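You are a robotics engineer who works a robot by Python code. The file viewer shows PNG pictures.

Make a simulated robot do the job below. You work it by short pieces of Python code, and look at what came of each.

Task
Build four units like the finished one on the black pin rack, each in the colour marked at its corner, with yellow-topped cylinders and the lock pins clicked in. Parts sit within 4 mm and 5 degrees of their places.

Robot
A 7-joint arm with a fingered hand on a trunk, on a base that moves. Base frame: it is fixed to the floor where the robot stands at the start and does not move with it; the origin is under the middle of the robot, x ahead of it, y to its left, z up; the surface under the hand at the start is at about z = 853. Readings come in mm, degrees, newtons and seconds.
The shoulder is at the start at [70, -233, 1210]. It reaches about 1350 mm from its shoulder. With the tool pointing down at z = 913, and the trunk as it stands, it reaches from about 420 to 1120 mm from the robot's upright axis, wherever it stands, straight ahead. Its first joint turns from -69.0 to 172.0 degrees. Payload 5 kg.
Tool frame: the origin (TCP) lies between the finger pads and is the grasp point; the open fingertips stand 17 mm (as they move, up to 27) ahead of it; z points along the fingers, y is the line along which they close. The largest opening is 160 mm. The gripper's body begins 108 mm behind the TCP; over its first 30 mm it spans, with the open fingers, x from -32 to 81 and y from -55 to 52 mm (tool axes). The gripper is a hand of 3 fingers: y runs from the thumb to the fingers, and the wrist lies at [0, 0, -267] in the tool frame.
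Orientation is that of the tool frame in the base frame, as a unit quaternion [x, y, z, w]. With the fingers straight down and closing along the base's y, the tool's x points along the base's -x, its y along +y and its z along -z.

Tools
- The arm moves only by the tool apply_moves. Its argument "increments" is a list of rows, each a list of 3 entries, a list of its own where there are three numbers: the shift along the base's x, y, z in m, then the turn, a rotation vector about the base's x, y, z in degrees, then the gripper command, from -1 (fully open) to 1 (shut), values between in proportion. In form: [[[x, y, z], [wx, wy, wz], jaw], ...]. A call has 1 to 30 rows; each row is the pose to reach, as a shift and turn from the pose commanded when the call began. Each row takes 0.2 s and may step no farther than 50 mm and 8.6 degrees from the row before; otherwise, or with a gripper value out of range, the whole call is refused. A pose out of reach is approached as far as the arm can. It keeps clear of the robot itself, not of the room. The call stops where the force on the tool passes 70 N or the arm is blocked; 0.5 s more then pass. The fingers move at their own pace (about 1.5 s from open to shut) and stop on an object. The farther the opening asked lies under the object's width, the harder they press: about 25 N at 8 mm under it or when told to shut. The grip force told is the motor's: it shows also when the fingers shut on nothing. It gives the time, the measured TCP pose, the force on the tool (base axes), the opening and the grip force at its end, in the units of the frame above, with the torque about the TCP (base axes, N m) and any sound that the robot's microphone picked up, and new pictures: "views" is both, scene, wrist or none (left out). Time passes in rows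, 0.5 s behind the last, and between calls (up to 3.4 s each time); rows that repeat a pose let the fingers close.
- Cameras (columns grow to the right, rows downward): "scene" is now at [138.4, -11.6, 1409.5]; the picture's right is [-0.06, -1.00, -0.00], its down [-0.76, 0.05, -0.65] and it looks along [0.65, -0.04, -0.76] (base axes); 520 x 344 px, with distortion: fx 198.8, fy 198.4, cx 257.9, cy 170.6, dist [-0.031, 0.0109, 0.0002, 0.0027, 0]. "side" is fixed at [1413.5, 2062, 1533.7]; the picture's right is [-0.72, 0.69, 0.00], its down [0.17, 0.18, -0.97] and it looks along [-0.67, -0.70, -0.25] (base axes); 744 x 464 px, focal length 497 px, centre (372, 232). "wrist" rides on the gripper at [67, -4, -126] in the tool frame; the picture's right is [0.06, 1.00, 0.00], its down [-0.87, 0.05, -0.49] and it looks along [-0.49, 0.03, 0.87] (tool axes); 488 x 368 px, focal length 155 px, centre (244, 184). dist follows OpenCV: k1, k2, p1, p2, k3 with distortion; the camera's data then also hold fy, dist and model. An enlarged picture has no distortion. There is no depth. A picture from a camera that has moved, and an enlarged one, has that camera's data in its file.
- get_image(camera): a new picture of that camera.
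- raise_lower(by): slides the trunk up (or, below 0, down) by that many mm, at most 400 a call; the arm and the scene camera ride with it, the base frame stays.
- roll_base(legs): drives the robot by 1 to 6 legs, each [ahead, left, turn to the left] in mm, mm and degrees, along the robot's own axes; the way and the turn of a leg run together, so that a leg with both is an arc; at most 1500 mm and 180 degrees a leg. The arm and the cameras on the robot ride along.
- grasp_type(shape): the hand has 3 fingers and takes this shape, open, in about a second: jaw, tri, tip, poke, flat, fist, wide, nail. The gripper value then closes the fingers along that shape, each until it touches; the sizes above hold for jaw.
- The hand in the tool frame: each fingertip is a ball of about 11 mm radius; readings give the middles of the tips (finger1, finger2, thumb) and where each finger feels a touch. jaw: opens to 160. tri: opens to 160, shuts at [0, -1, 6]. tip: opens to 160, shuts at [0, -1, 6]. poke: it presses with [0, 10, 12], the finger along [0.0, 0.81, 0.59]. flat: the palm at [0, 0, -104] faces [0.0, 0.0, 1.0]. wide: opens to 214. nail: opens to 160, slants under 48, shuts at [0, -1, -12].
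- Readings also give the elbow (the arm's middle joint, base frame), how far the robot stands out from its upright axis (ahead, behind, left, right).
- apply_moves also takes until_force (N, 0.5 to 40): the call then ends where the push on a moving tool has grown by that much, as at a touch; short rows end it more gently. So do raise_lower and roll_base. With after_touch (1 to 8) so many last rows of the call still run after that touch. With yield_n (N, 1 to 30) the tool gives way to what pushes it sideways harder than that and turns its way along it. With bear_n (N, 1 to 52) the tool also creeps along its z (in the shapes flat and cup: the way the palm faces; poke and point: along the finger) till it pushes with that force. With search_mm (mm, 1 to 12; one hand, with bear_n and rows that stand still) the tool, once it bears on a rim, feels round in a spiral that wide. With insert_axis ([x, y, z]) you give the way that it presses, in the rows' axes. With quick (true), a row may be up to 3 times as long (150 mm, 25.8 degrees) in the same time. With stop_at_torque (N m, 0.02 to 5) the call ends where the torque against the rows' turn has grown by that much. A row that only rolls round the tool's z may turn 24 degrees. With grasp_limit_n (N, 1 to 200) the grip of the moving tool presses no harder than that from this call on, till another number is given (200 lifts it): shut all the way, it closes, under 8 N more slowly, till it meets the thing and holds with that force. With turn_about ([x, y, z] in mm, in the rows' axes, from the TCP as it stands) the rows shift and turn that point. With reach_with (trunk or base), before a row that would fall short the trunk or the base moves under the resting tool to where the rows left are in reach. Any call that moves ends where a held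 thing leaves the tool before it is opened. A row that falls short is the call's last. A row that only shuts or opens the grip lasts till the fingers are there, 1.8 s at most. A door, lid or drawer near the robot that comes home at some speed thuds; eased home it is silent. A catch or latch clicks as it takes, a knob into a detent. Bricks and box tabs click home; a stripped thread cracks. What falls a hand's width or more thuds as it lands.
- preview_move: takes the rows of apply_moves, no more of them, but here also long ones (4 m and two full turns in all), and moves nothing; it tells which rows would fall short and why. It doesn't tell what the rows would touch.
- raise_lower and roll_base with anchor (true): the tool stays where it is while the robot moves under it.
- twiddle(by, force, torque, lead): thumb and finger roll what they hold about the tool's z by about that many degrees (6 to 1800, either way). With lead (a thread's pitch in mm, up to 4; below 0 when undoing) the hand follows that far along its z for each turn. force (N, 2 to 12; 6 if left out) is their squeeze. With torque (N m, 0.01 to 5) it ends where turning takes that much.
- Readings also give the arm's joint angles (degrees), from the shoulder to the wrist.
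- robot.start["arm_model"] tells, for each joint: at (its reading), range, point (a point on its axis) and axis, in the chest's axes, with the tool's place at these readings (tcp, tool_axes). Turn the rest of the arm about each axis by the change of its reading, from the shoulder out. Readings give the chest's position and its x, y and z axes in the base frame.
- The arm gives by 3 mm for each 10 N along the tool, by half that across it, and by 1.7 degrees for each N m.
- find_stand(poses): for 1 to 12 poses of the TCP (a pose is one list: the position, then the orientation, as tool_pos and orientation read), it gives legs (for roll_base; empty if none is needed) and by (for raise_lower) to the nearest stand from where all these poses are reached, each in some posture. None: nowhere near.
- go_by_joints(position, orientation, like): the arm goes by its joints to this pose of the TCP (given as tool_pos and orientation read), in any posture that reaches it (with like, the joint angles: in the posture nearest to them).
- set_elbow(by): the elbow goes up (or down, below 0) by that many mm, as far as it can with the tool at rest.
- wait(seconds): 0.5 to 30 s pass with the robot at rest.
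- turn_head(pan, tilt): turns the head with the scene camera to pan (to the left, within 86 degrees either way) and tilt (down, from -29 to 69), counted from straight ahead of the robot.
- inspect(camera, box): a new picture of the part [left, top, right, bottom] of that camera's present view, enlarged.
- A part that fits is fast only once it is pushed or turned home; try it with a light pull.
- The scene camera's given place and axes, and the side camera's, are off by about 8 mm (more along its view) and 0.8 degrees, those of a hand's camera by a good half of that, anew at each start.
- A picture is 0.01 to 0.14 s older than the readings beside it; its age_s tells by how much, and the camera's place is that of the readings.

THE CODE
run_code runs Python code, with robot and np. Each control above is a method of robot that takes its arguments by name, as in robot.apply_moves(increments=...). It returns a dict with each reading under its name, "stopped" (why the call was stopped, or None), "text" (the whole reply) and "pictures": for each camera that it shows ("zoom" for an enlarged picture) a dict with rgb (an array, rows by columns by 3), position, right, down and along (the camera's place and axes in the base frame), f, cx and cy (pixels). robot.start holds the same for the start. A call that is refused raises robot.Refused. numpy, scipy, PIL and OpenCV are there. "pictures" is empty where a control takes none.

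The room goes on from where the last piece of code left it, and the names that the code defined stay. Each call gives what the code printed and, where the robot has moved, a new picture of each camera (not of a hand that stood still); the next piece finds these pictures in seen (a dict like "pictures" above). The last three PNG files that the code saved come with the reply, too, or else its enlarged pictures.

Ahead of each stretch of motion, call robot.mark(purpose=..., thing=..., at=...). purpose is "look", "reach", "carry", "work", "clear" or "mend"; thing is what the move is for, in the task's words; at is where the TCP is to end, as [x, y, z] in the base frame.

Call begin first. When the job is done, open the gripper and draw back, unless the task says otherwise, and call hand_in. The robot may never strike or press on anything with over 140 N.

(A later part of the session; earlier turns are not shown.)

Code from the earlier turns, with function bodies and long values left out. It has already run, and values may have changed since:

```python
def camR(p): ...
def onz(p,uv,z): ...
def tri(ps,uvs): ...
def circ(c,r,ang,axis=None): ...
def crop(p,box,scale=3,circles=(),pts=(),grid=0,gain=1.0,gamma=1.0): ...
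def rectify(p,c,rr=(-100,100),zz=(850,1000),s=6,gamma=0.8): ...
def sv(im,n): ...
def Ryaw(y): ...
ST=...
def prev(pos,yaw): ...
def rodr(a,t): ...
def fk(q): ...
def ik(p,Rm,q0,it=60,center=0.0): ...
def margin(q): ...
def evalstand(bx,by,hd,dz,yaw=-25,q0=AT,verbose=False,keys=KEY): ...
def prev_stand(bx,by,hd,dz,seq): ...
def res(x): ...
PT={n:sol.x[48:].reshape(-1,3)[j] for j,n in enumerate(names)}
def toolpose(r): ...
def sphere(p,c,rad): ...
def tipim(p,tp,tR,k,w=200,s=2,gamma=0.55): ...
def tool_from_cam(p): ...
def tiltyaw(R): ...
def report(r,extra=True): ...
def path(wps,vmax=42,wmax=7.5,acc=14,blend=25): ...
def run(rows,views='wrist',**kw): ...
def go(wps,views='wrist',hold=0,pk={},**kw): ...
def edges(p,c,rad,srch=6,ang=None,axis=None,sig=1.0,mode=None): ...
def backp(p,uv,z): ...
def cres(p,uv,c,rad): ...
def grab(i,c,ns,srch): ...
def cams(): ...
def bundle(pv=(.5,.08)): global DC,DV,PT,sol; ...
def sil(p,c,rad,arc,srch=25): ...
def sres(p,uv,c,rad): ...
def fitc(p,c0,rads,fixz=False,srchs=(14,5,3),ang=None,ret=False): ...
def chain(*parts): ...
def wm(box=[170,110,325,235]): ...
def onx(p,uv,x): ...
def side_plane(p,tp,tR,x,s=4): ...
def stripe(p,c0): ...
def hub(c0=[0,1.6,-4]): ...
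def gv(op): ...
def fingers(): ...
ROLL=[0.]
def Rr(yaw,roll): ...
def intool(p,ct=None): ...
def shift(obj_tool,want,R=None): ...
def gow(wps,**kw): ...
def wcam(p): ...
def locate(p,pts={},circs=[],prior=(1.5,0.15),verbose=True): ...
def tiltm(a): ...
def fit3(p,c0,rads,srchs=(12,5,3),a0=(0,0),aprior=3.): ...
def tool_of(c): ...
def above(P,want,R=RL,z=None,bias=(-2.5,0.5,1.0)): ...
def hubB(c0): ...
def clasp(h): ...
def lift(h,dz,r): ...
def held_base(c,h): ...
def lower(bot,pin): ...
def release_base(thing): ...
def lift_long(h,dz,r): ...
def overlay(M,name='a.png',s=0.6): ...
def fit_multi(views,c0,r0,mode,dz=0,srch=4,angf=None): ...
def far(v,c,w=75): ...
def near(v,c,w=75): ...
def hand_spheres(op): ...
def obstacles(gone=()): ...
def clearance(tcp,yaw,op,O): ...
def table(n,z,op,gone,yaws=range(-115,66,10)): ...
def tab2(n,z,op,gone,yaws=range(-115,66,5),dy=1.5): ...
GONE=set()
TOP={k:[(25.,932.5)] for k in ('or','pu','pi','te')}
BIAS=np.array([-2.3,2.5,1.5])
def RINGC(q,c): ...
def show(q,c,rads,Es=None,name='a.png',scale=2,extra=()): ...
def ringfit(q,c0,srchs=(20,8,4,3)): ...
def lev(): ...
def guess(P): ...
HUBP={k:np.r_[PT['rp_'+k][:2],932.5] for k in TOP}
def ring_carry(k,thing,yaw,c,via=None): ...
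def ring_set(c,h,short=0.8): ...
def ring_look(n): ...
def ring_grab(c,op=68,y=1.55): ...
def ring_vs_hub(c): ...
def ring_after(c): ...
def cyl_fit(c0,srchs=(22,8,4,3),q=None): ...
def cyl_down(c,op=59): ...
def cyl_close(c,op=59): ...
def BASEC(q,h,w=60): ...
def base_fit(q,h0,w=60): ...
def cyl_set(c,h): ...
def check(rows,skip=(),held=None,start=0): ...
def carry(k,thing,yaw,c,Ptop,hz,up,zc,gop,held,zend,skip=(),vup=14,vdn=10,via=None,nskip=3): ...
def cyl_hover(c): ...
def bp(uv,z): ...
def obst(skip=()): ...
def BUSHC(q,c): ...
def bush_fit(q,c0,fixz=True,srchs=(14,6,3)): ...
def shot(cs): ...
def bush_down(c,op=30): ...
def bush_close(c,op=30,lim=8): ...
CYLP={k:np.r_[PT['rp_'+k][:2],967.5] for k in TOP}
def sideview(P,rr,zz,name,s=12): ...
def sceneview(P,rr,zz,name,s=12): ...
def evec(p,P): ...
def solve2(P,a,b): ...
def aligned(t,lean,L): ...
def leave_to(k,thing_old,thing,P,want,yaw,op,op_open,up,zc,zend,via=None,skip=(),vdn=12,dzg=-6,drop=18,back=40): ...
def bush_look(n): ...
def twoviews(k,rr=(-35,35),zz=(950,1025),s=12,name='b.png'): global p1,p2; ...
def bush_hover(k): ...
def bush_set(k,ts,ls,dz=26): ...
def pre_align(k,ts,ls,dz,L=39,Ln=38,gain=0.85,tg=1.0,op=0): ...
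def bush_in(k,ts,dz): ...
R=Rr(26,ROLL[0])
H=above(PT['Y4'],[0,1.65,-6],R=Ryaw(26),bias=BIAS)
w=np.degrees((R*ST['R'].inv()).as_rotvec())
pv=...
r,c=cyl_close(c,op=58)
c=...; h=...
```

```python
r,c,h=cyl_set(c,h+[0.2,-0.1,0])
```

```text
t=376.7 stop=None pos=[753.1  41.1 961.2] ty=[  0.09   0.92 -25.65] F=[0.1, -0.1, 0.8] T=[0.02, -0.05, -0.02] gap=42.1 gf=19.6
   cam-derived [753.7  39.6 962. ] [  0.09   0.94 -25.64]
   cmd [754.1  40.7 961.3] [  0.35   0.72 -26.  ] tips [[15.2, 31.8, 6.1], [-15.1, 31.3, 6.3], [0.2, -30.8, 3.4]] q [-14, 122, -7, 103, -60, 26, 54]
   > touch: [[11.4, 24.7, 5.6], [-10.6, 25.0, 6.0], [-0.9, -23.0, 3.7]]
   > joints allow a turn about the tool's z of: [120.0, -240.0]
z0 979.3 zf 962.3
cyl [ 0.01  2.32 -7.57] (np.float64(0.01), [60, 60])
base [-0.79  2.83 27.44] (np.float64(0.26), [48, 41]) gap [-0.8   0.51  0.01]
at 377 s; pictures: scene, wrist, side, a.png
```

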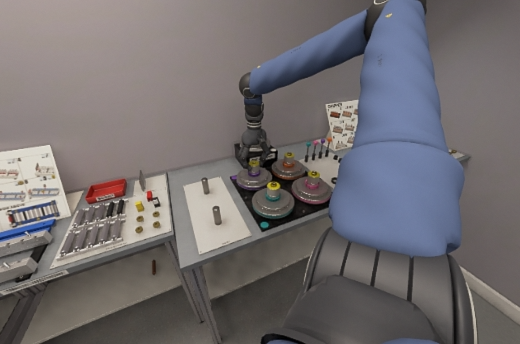

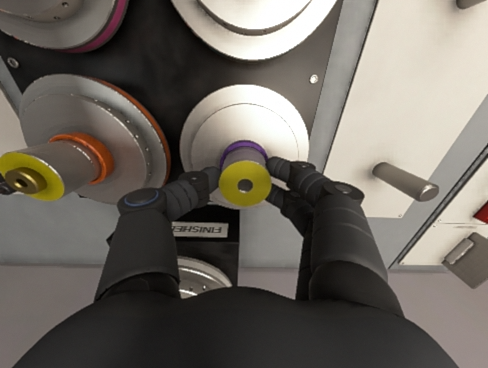

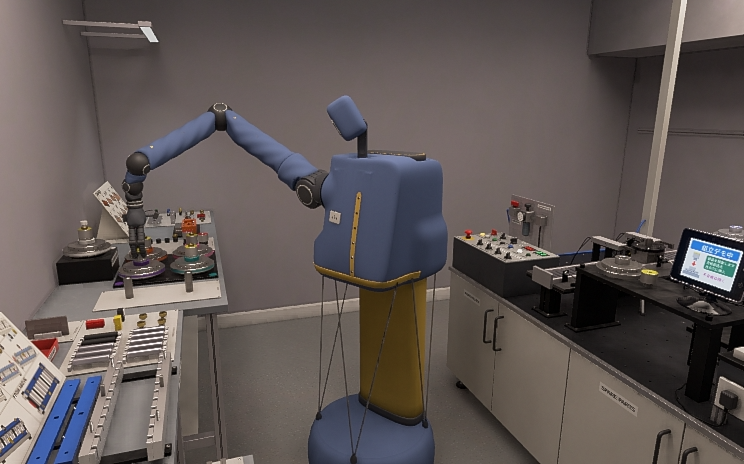

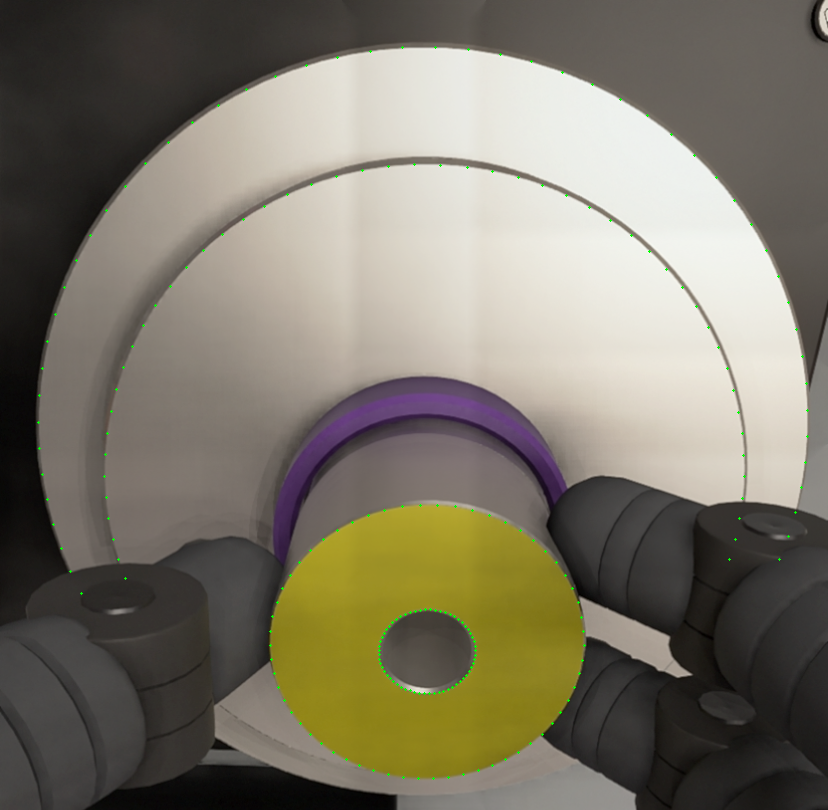

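```python
TOP['pu'].append((25,967.5))
BIAS=np.array([-1.0,2.8,2.0])
if leave_to('pu','yellow-topped cylinder','bush',PT['B4'],[0,2.4,28],-26,30,59,45,1022,1000,dzg=2,back=30): c=bush_look('B4')
```

```text
rows 24 clear (np.float64(13.9), 'R1', 21, 'hand')
rows 24 clear (np.float64(13.9), 'R1', 21, 'hand')
t=377.9 stop=None pos=[754.8  39.3 960.2] ty=[  0.09   0.92 -25.65] F=[-0.6, -0.1, -0.4] T=[-0.02, 0.01, 0.02] gap=59.1 gf=0.1
   cmd [754.1  40.7 961.3] [  0.35   0.72 -26.  ] tips [[14.7, 40.4, 6.1], [-14.7, 40.4, 6.1], [-0.2, -41.2, 4.8]] q [-14, 122, -7, 102, -60, 26, 54]
   > mean force: [-0.36, -0.08, 0.19]
   > joints allow a turn about the tool's z of: [120.0, -240.0]
t=382.6 stop=None pos=[ 431.4 -396.7  921.4] ty=[  0.04   0.7  -25.76] F=[-0.5, -0.9, 0.0] T=[-0.04, -0.02, 0.0] gap=29.4 gf=0.0
   cam-derived [ 433.1 -398.   921.5] [  0.3    0.54 -25.6 ]
   cmd [ 432.3 -396.7  921.8] [  0.35   0.72 -26.  ] tips [[15.1, 26.0, 6.3], [-15.6, 25.0, 6.3], [0.0, -26.7, 5.4]] q [14, 118, -64, 69, -52, 42, 6]
   > mean force: [-0.2, 0.11, 0.37]
   > joints allow a turn about the tool's z of: [180.0, -260.0]
bush [-1.1   3.41 28.  ] (np.float64(0.51), [48, 31])
bush [-0.51  3.35 26.63] (np.float64(0.25), [48, 31])
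at 383 s; pictures: scene, wrist, side, a.png
```

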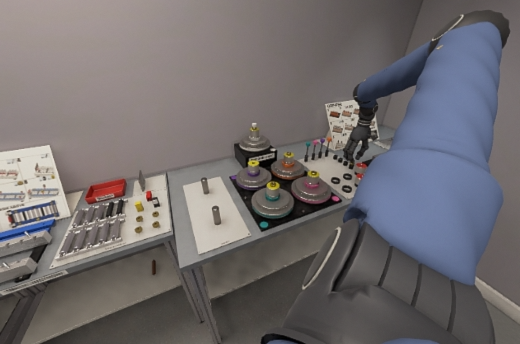

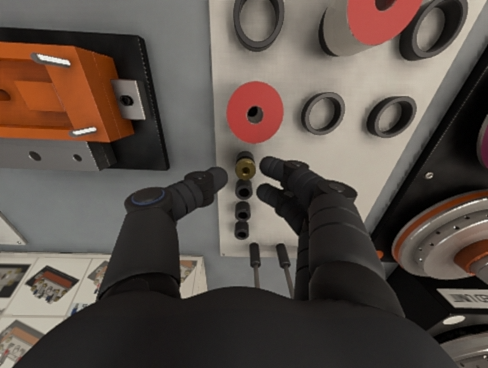

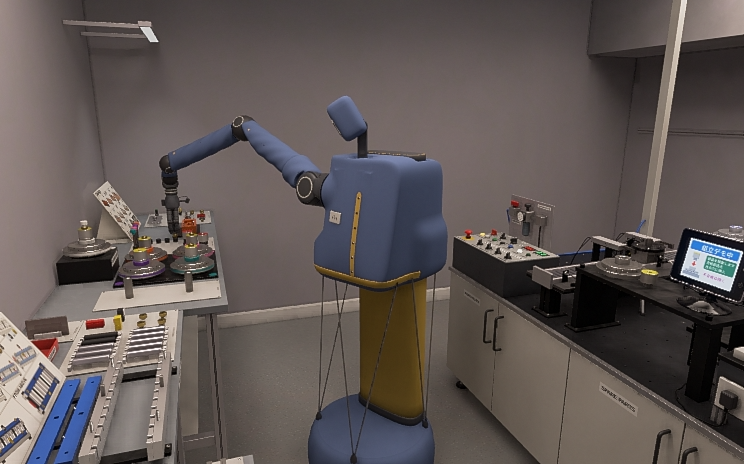

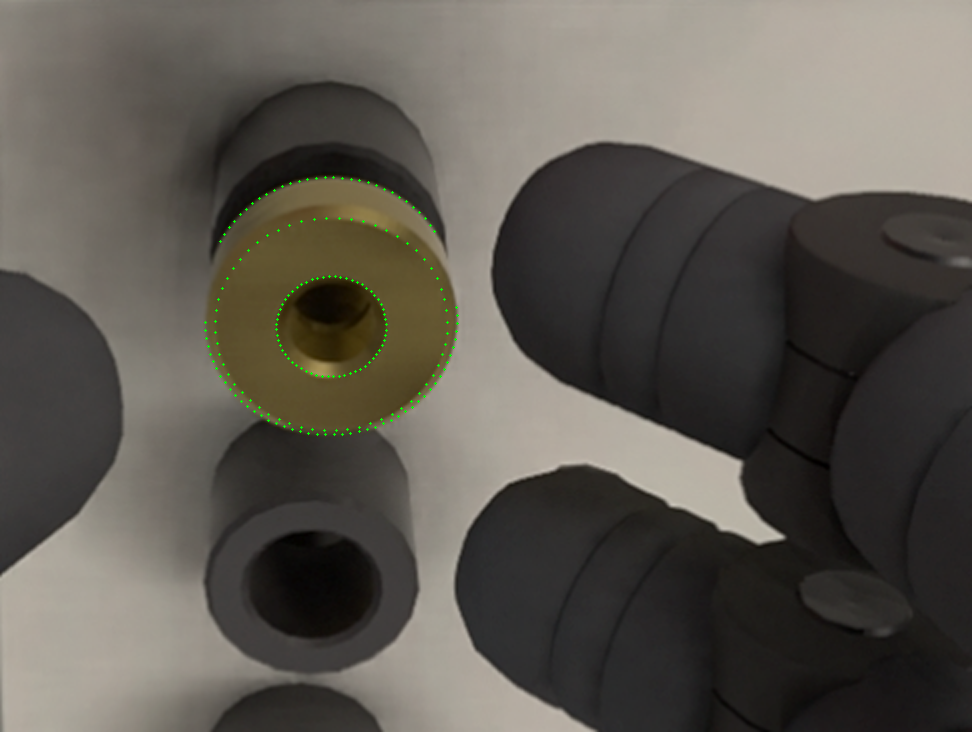

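```python
c=bush_down(c+[0.1,-0.2,0.3])
r,c=bush_close(c)
if 10<r['finger_gap']<16:
    GONE.add('B4')
    if carry('pu','bush',-45,c,CYLP['pu'],46,80,1034,0,(12,39,13),990.,skip=('B4',),vup=12,vdn=7): q,h=bush_hover('pu')
```

```text
t=383.9 stop=None pos=[ 431.5 -396.9  896.8] ty=[  0.15   0.67 -25.77] F=[0.5, 0.2, 0.5] T=[0.0, 0.02, 0.01] gap=29.4 gf=0.0
   cam-derived [ 432.8 -395.9  895.9] [  0.29   0.66 -25.55]
   cmd [ 433.  -396.2  897.1] [  0.35   0.72 -26.  ] tips [[15.1, 26.0, 6.3], [-15.6, 25.0, 6.3], [0.0, -26.7, 5.4]] q [15, 116, -65, 69, -51, 40, 7]
   > joints allow a turn about the tool's z of: [180.0, -260.0]
bush [-1.08  2.53  2.2 ] (np.float64(0.27), [43, 31])
bush [-1.03  2.53  2.09] (np.float64(0.25), [43, 31])
t=385.3 stop=None pos=[ 433.3 -396.6  894.9] ty=[  0.15   0.67 -25.77] F=[0.0, -0.3, 0.1] T=[-0.01, 0.04, -0.02] gap=15.3 gf=5.6
   cam-derived [ 434.7 -397.5  896.5] [  0.2    0.65 -25.56]
   cmd [ 434.  -396.6  897. ] [  0.35   0.72 -26.  ] tips [[15.5, 18.1, 6.4], [-14.3, 17.0, 5.5], [-0.3, -19.3, 4.2]] q [15, 116, -65, 69, -51, 40, 7]
   > touch: [[10.5, 11.5, 6.0], [-7.0, 11.8, 5.8], [-0.2, -8.8, 5.8]]
   > joints allow a turn about the tool's z of: [180.0, -260.0]
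bush [0.01 3.08 2.  ] (np.float64(0.39), [42, 23])
bush [0.25 3.09 1.54] (np.float64(0.5), [42, 24])
rows 25 clear (np.float64(7.0), 'u_pu', 22, 'part')
t=390.4 stop=None pos=[ 752.4   40.3 1013.6] ty=[  0.2    0.78 -44.77] F=[0.3, -0.3, 0.1] T=[0.02, -0.02, 0.03] gap=12.9 gf=8.1
   cam-derived [ 753.    39.  1013.2] [  0.32   0.79 -44.77]
   cmd [ 752.1   40.3 1015.5] [  0.57   0.57 -45.  ] tips [[15.6, 16.5, 6.6], [-15.3, 15.5, 7.5], [-0.9, -17.9, 5.1]] q [-10, 123, -5, 102, -65, 29, 71]
   > mean force: [0.5, 0.05, -1.05]
   > touch: [[10.2, 10.3, 6.5], [-7.8, 12.2, 6.2], [-0.8, -7.4, 4.7]]
   > joints allow a turn about the tool's z of: [100.0, -260.0]
cyl [ 0.15  3.35 44.52] (np.float64(0.02), [27])
at 390 s; pictures: scene, wrist, side, a.png, b.png
```

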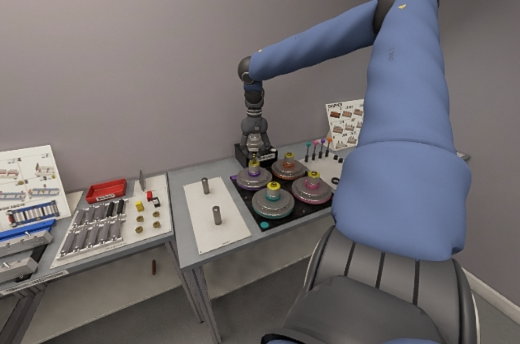

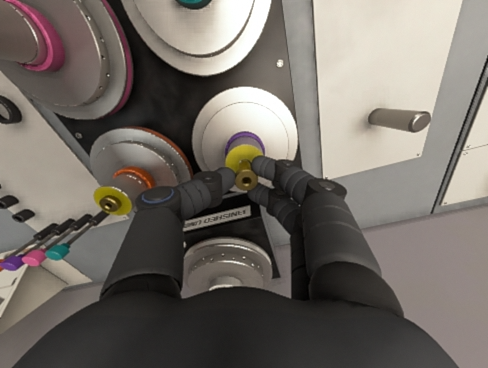

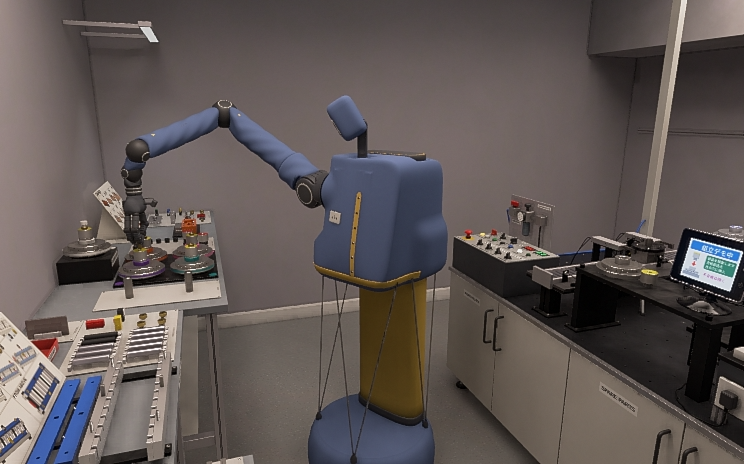

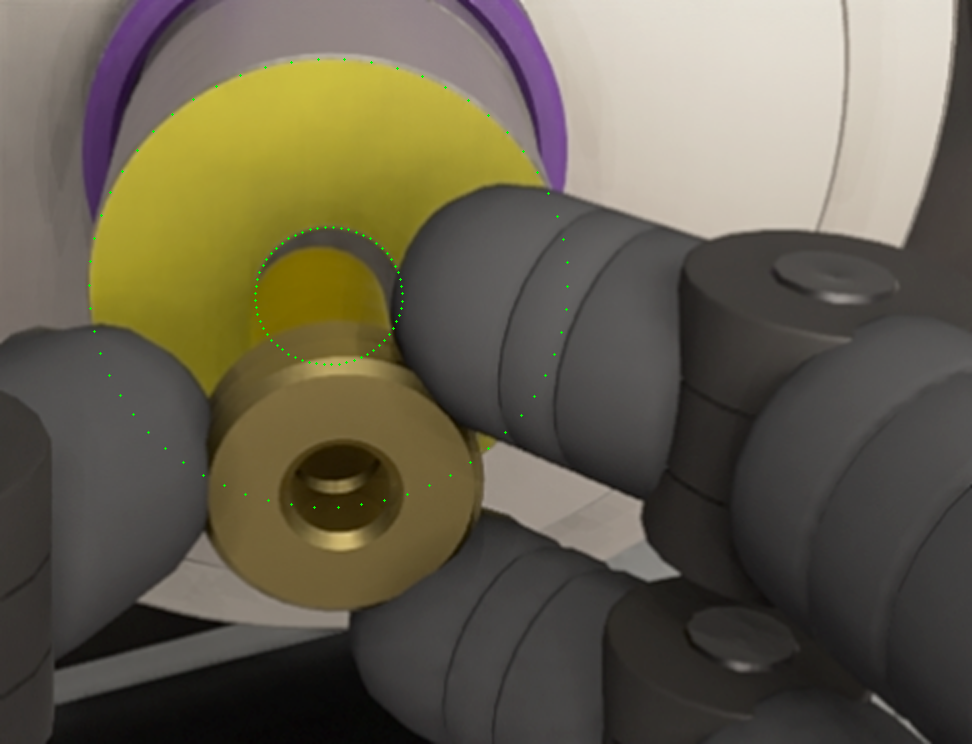

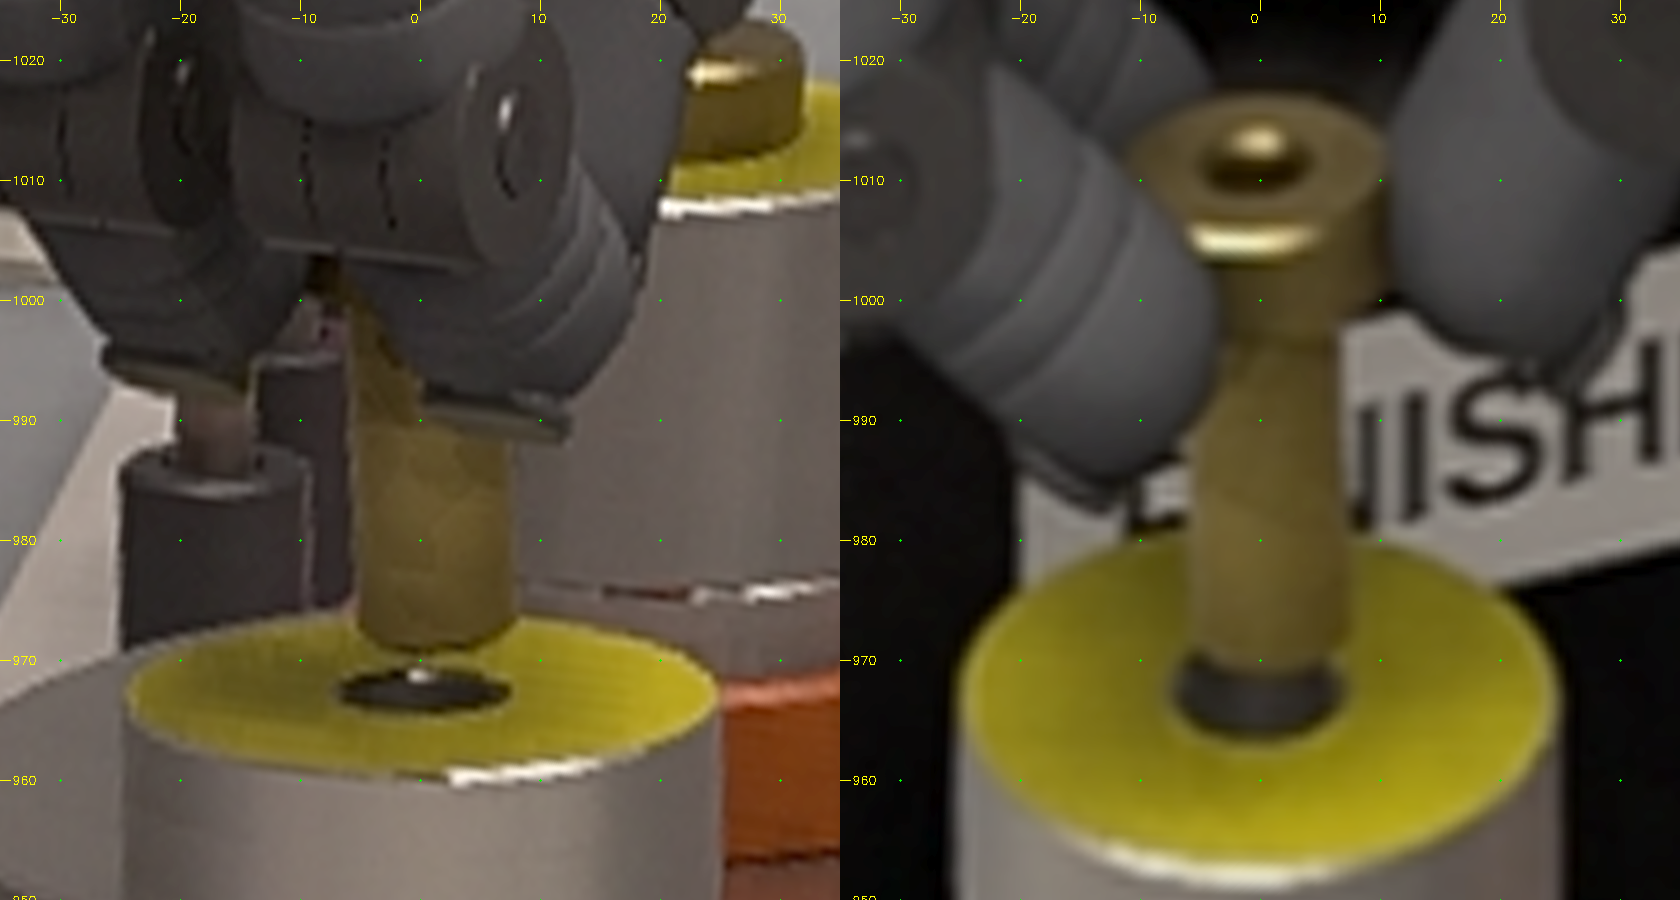

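```python
pre_align('pu',(1.25,1.05),(1.2,1.35),2.5,tg=0.85,gain=0.75)
twoviews('pu')
```

```text
[-1.14 -0.07] [-2.13 -0.69]
t=391.7 stop=None pos=[ 751.2   39.3 1012.1] ty=[  1.71   1.15 -44.82] F=[0.1, 0.1, -0.6] T=[-0.01, 0.01, -0.02] gap=12.8 gf=8.0
   cam-derived [ 754.1   38.9 1012.3] [  1.79   1.05 -44.63]
   cmd [ 752.1   40.  1013. ] [  2.16   1.08 -45.01] tips [[15.6, 16.5, 6.6], [-15.3, 15.5, 7.5], [-0.9, -17.9, 5.1]] q [-8, 122, -6, 103, -65, 27, 71]
   > touch: [[10.3, 10.8, 6.0], [-8.3, 11.7, 6.2], [-0.4, -7.9, 5.3]]
   > joints allow a turn about the tool's z of: [100.0, -260.0]
at 392 s; pictures: scene, wrist, side, b.png
```

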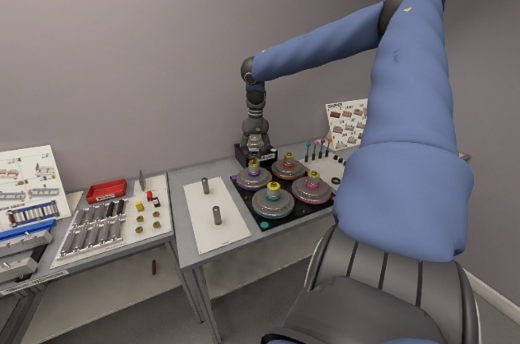

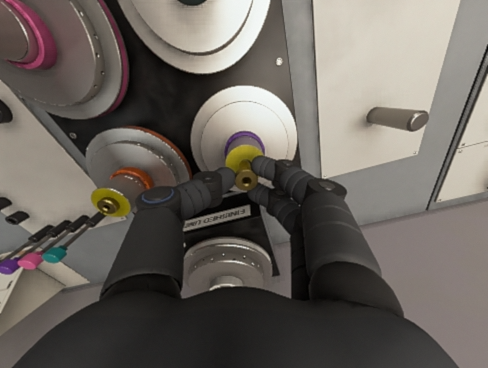

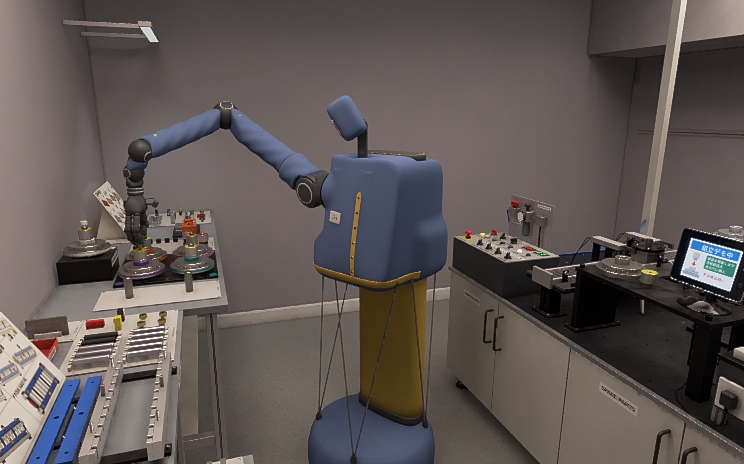

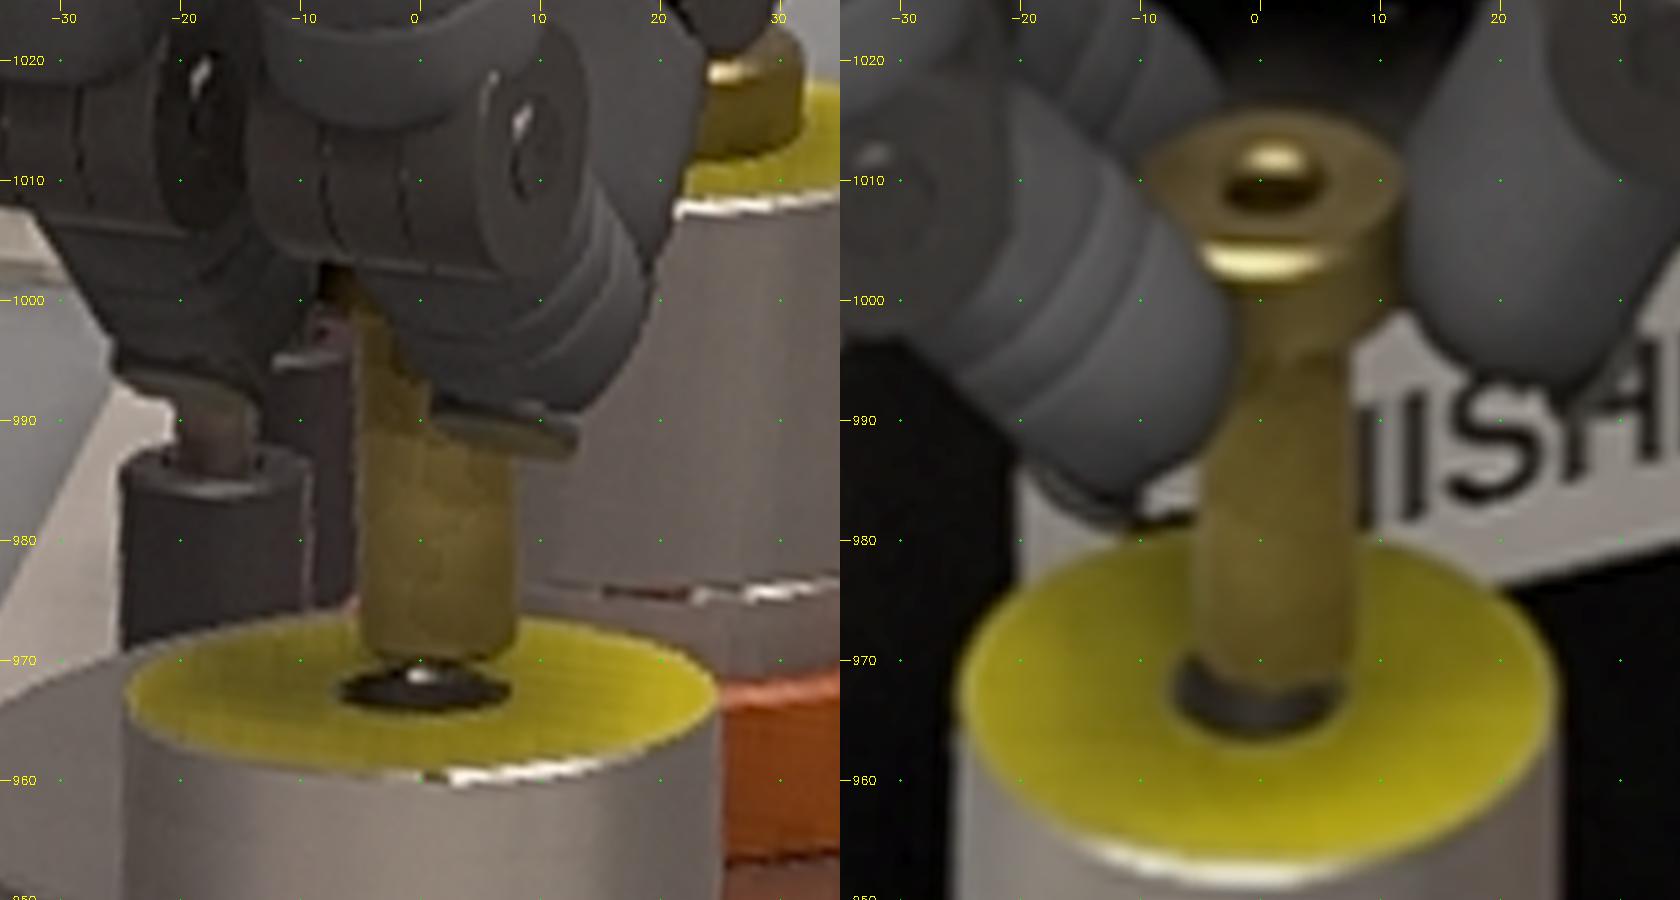

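```python
def bush_in(k,ts,dz):
    t=solve2(PT['rp_'+k],*ts); P=ST['pos']-np.r_[t,0]; Rc=ST['R']; z=P[2]
    r=run(chain([([P[0],P[1],z-1],Rc,0,2),([P[0],P[1],z-7],Rc,0,2.5),([P[0],P[1],z-dz],Rc,0,4.5)]),until_force=4); ST['R']=Rc
    if not r['stopped']:
        robot.mark(purpose='clear',thing='bush',at=(ST['pos']+[0,0,25]).tolist()); run(chain(('grip',30)))
    twoviews(k); return r
r=bush_in('pu',(1.25*0.7,1.5*0.7),22.5)
```

```text
t=393.4 stop=None pos=[752.2  40.1 989.2] ty=[  1.71   1.15 -44.82] F=[0.4, 0.5, -0.3] T=[0.01, 0.05, -0.01] gap=12.8 gf=8.2
   cam-derived [755.1  39.1 988.4] [  1.79   1.03 -44.73]
   cmd [753.2  40.4 990.5] [  2.16   1.08 -45.01] tips [[15.6, 16.5, 6.6], [-15.3, 15.5, 7.5], [-0.9, -17.9, 5.1]] q [-10, 121, -6, 103, -64, 26, 71]
   > touch: [[9.5, 11.6, 6.1], [-8.4, 12.2, 5.5], [-0.9, -7.6, 5.4]]
   > joints allow a turn about the tool's z of: [100.0, -260.0]
t=394.6 stop=None pos=[752.1  40.1 989.6] ty=[  1.71   1.15 -44.82] F=[-0.2, -0.5, 0.1] T=[0.0, -0.01, 0.0] gap=28.0 gf=0.0
   cam-derived [755.1  39.2 988.8] [  1.82   0.99 -44.74]
   cmd [753.2  40.4 990.5] [  2.16   1.08 -45.01] tips [[16.0, 24.9, 6.7], [-14.8, 25.7, 7.0], [0.4, -27.1, 5.1]] q [-10, 121, -6, 103, -64, 26, 71]
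   > mean force: [-0.05, -0.06, -0.24]
   > joints allow a turn about the tool's z of: [100.0, -260.0]
at 395 s; pictures: scene, wrist, side, b.png
```

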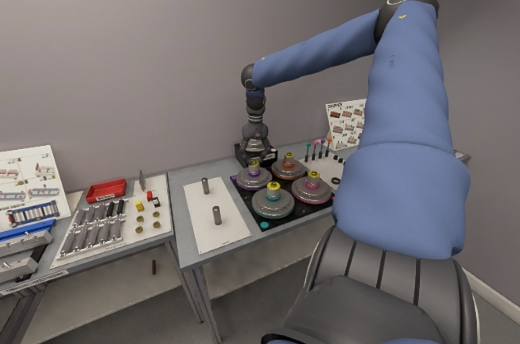

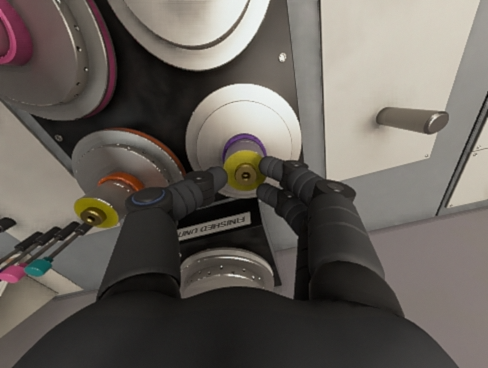

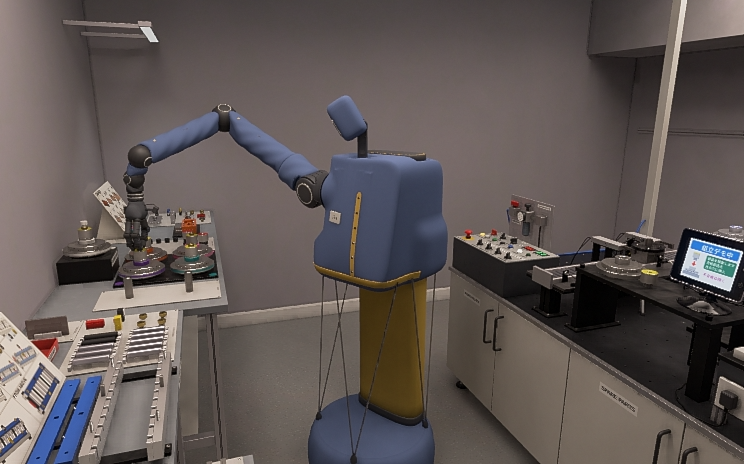

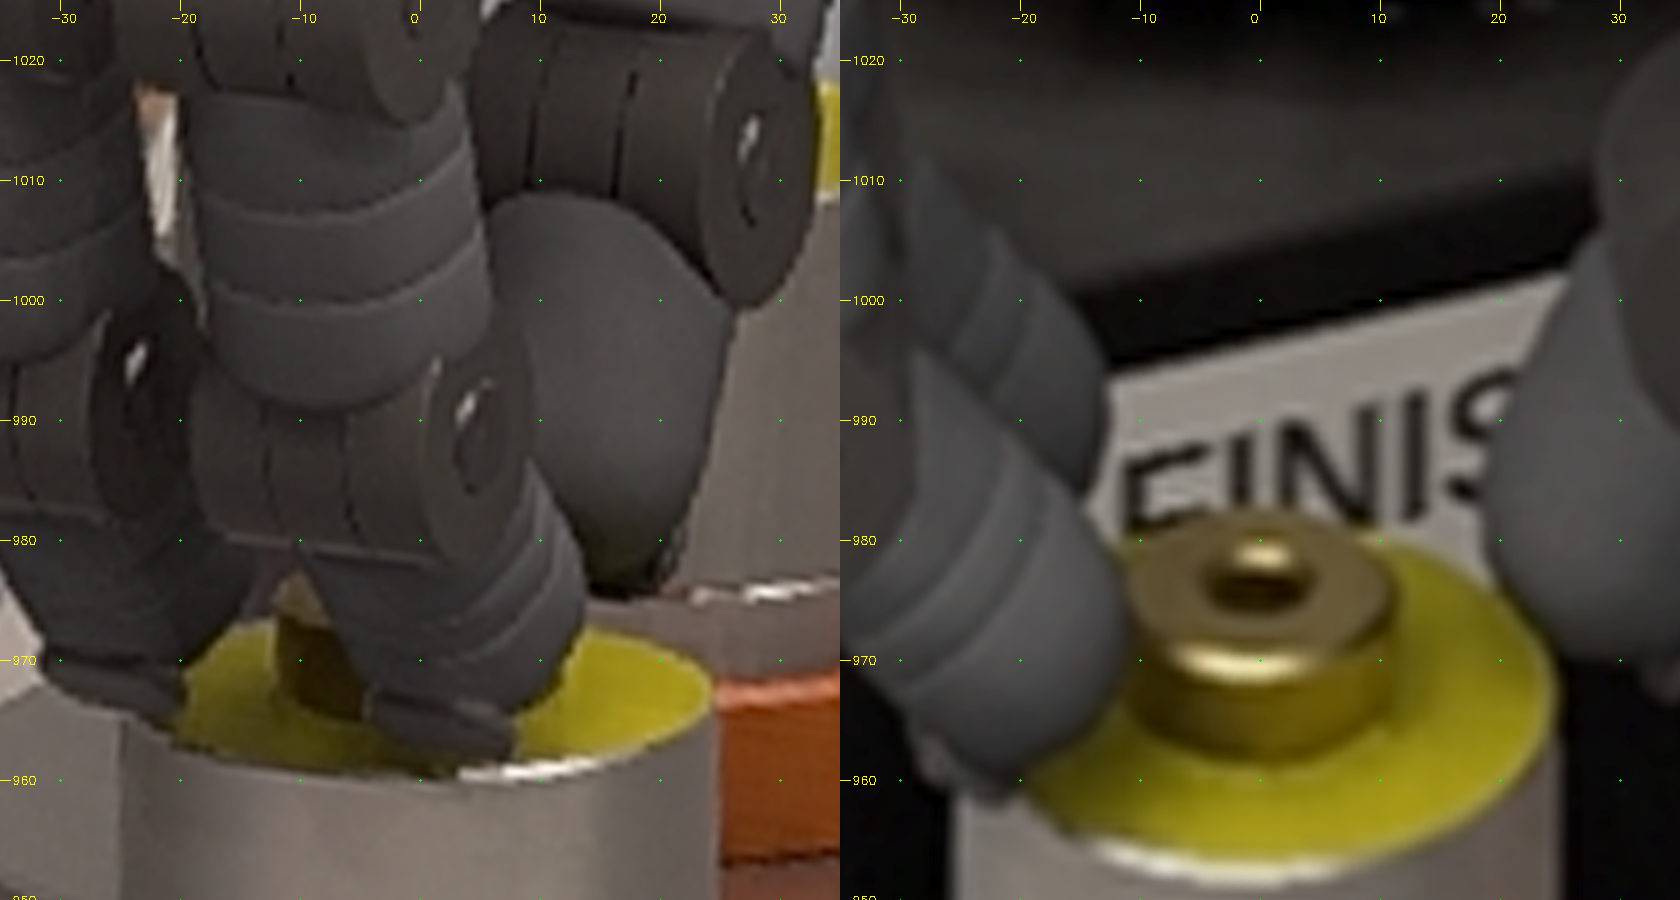

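```python
TOP['pu'].append((12,975.6))
def PINC(q,c): return [(12.0,'sat_in',0.8,far(q,c,85)),(12.5,'sat_in',15.0,near(q,c,55))]
def pin_fit(q,c0,fixz=True,srchs=(14,6,3)):
    c=np.array(c0,float); c,qq=fitc(q,c,PINC(q,c),fixz=fixz,srchs=srchs); print('pin',c.round(2),qq); return c
def pin_look(c0,srchs=(22,8,3)):
    q=shot([(c0,28)]); c=pin_fit(q,c0,srchs=srchs); cf=pin_fit(q,c,fixz=False,srchs=(4,3)); show(q,c,PINC(q,c),scale=3); return q,c,cf
if leave_to('pu','bush','teal lock pin',PT['P_te'],[0,2.4,27],-80,32,30,25,1022,1022,dzg=0,drop=15,back=30): q,c,cf=pin_look(guess(PT['P_te']))
```

```text
rows 17 clear (np.float64(15.3), 'P_te', 14, 'hand')
rows 17 clear (np.float64(15.3), 'P_te', 14, 'hand')
t=398.1 stop=None pos=[ 658.  -309.9 1000.3] ty=[  0.47   0.2  -80.02] F=[-0.1, -0.3, -0.6] T=[-0.03, -0.01, 0.02] gap=29.8 gf=0.1
   cam-derived [ 661.  -308.8  999.2] [  0.6    0.08 -79.92]
   cmd [ 659.  -307.4 1000.6] [  0.79   0.14 -80.  ] tips [[15.3, 25.9, 7.3], [-15.4, 26.0, 7.4], [-0.5, -27.5, 5.4]] q [-11, 116, -23, 63, -70, 38, 64]
   > mean force: [0.31, -0.02, -0.15]
   > joints allow a turn about the tool's z of: [110.0, -330.0]
pin [-0.47  3.21 27.  ] (np.float64(0.47), [43, 28])
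pin [-0.75  3.24 27.64] (np.float64(0.25), [43, 28])
at 398 s; pictures: scene, wrist, side, a.png
```

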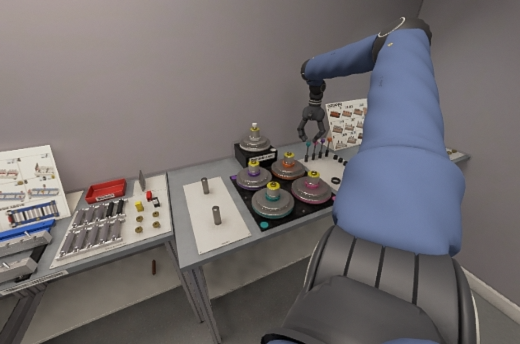

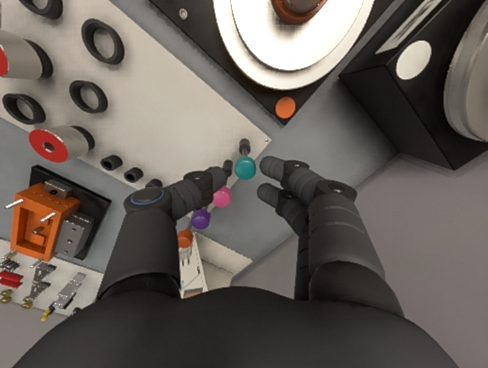

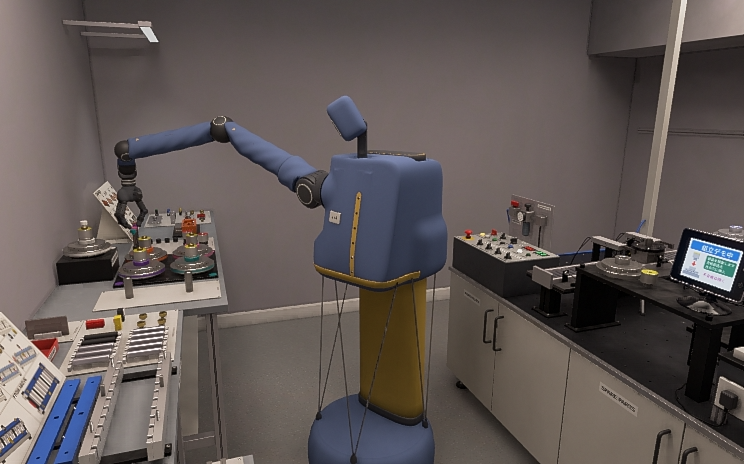

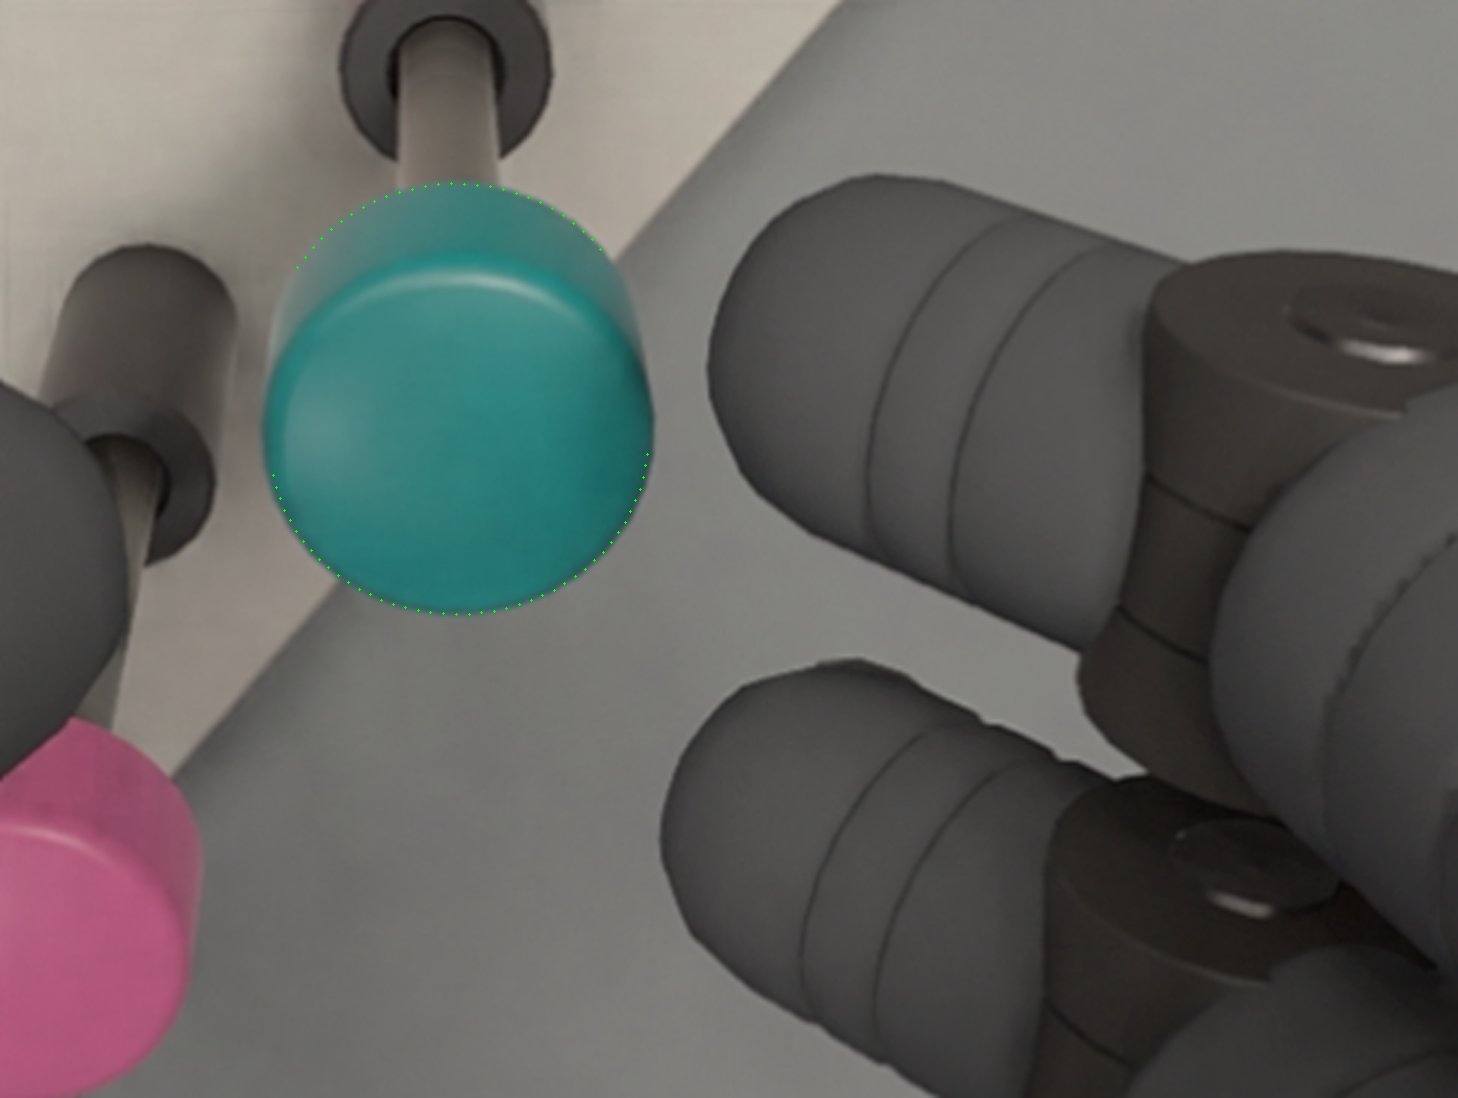

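```python
PY=[2.6]
def pin_grab(c,op=32,lim=12):
    d=shift(c,[0.0,PY[0],0.0]); P=ST['pos']+d; Rc=ST['R']; p0=ST['pos']
    run(chain([([P[0],P[1],p0[2]-7],Rc,op,8),(P,Rc,op,8)],('hold',1)))
    q,c,cf=pin_look(np.array([0,PY[0],0.]),srchs=(16,6,3)); c=(c+cf)/2
    d=shift(c,[0.0,PY[0],c[2]])
    rows=chain([(ST['pos']+d,Rc,op)],('grip',0)) if np.linalg.norm(d)>0.5 else chain(('grip',0))
    r=run(rows,grasp_limit_n=lim)
    q,c,cf=pin_look(np.array([0,PY[0],c[2]]),srchs=(12,6,3)); return r,c
r,c=pin_grab((c+cf)/2)
```

```text
t=399.8 stop=None pos=[ 660.7 -308.1  972.3] ty=[  0.47   0.2  -80.02] F=[-0.9, 0.4, -0.4] T=[0.04, -0.02, -0.01] gap=29.8 gf=0.0
   cam-derived [ 661.  -308.1  971.5] [  0.56   0.1  -79.93]
   cmd [ 659.7 -307.9  973.3] [  0.79   0.14 -80.  ] tips [[15.3, 25.9, 7.3], [-15.4, 26.0, 7.4], [-0.5, -27.5, 5.4]] q [-11, 115, -22, 64, -68, 36, 65]
   > joints allow a turn about the tool's z of: [110.0, -330.0]
pin [-1.89  1.53  0.  ] (np.float64(0.57), [43, 25])
pin [-1.29  1.45 -1.11] (np.float64(0.24), [43, 26])
t=401.1 stop=None pos=[ 658.1 -308.4  973.4] ty=[  0.47   0.2  -80.02] F=[0.7, -0.1, -0.2] T=[-0.02, 0.01, 0.01] gap=13.4 gf=8.2
   cam-derived [ 661.7 -308.3  972.7] [  0.48   0.08 -79.84]
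   cmd [ 658.9 -309.6  973.3] [  0.79   0.14 -80.  ] tips [[15.2, 17.9, 5.3], [-15.0, 16.2, 7.3], [-0.3, -18.9, 5.1]] q [-11, 115, -22, 64, -68, 37, 65]
   > touch: [[8.9, 11.6, 6.7], [-8.8, 10.1, 7.1], [0.5, -10.3, 4.0]]
   > joints allow a turn about the tool's z of: [110.0, -330.0]
pin [-0.88  2.45 -0.55] (np.float64(0.28), [43, 21])
pin [-0.81  2.45 -0.67] (np.float64(0.25), [43, 21])
at 401 s; pictures: scene, wrist, side, a.png
```

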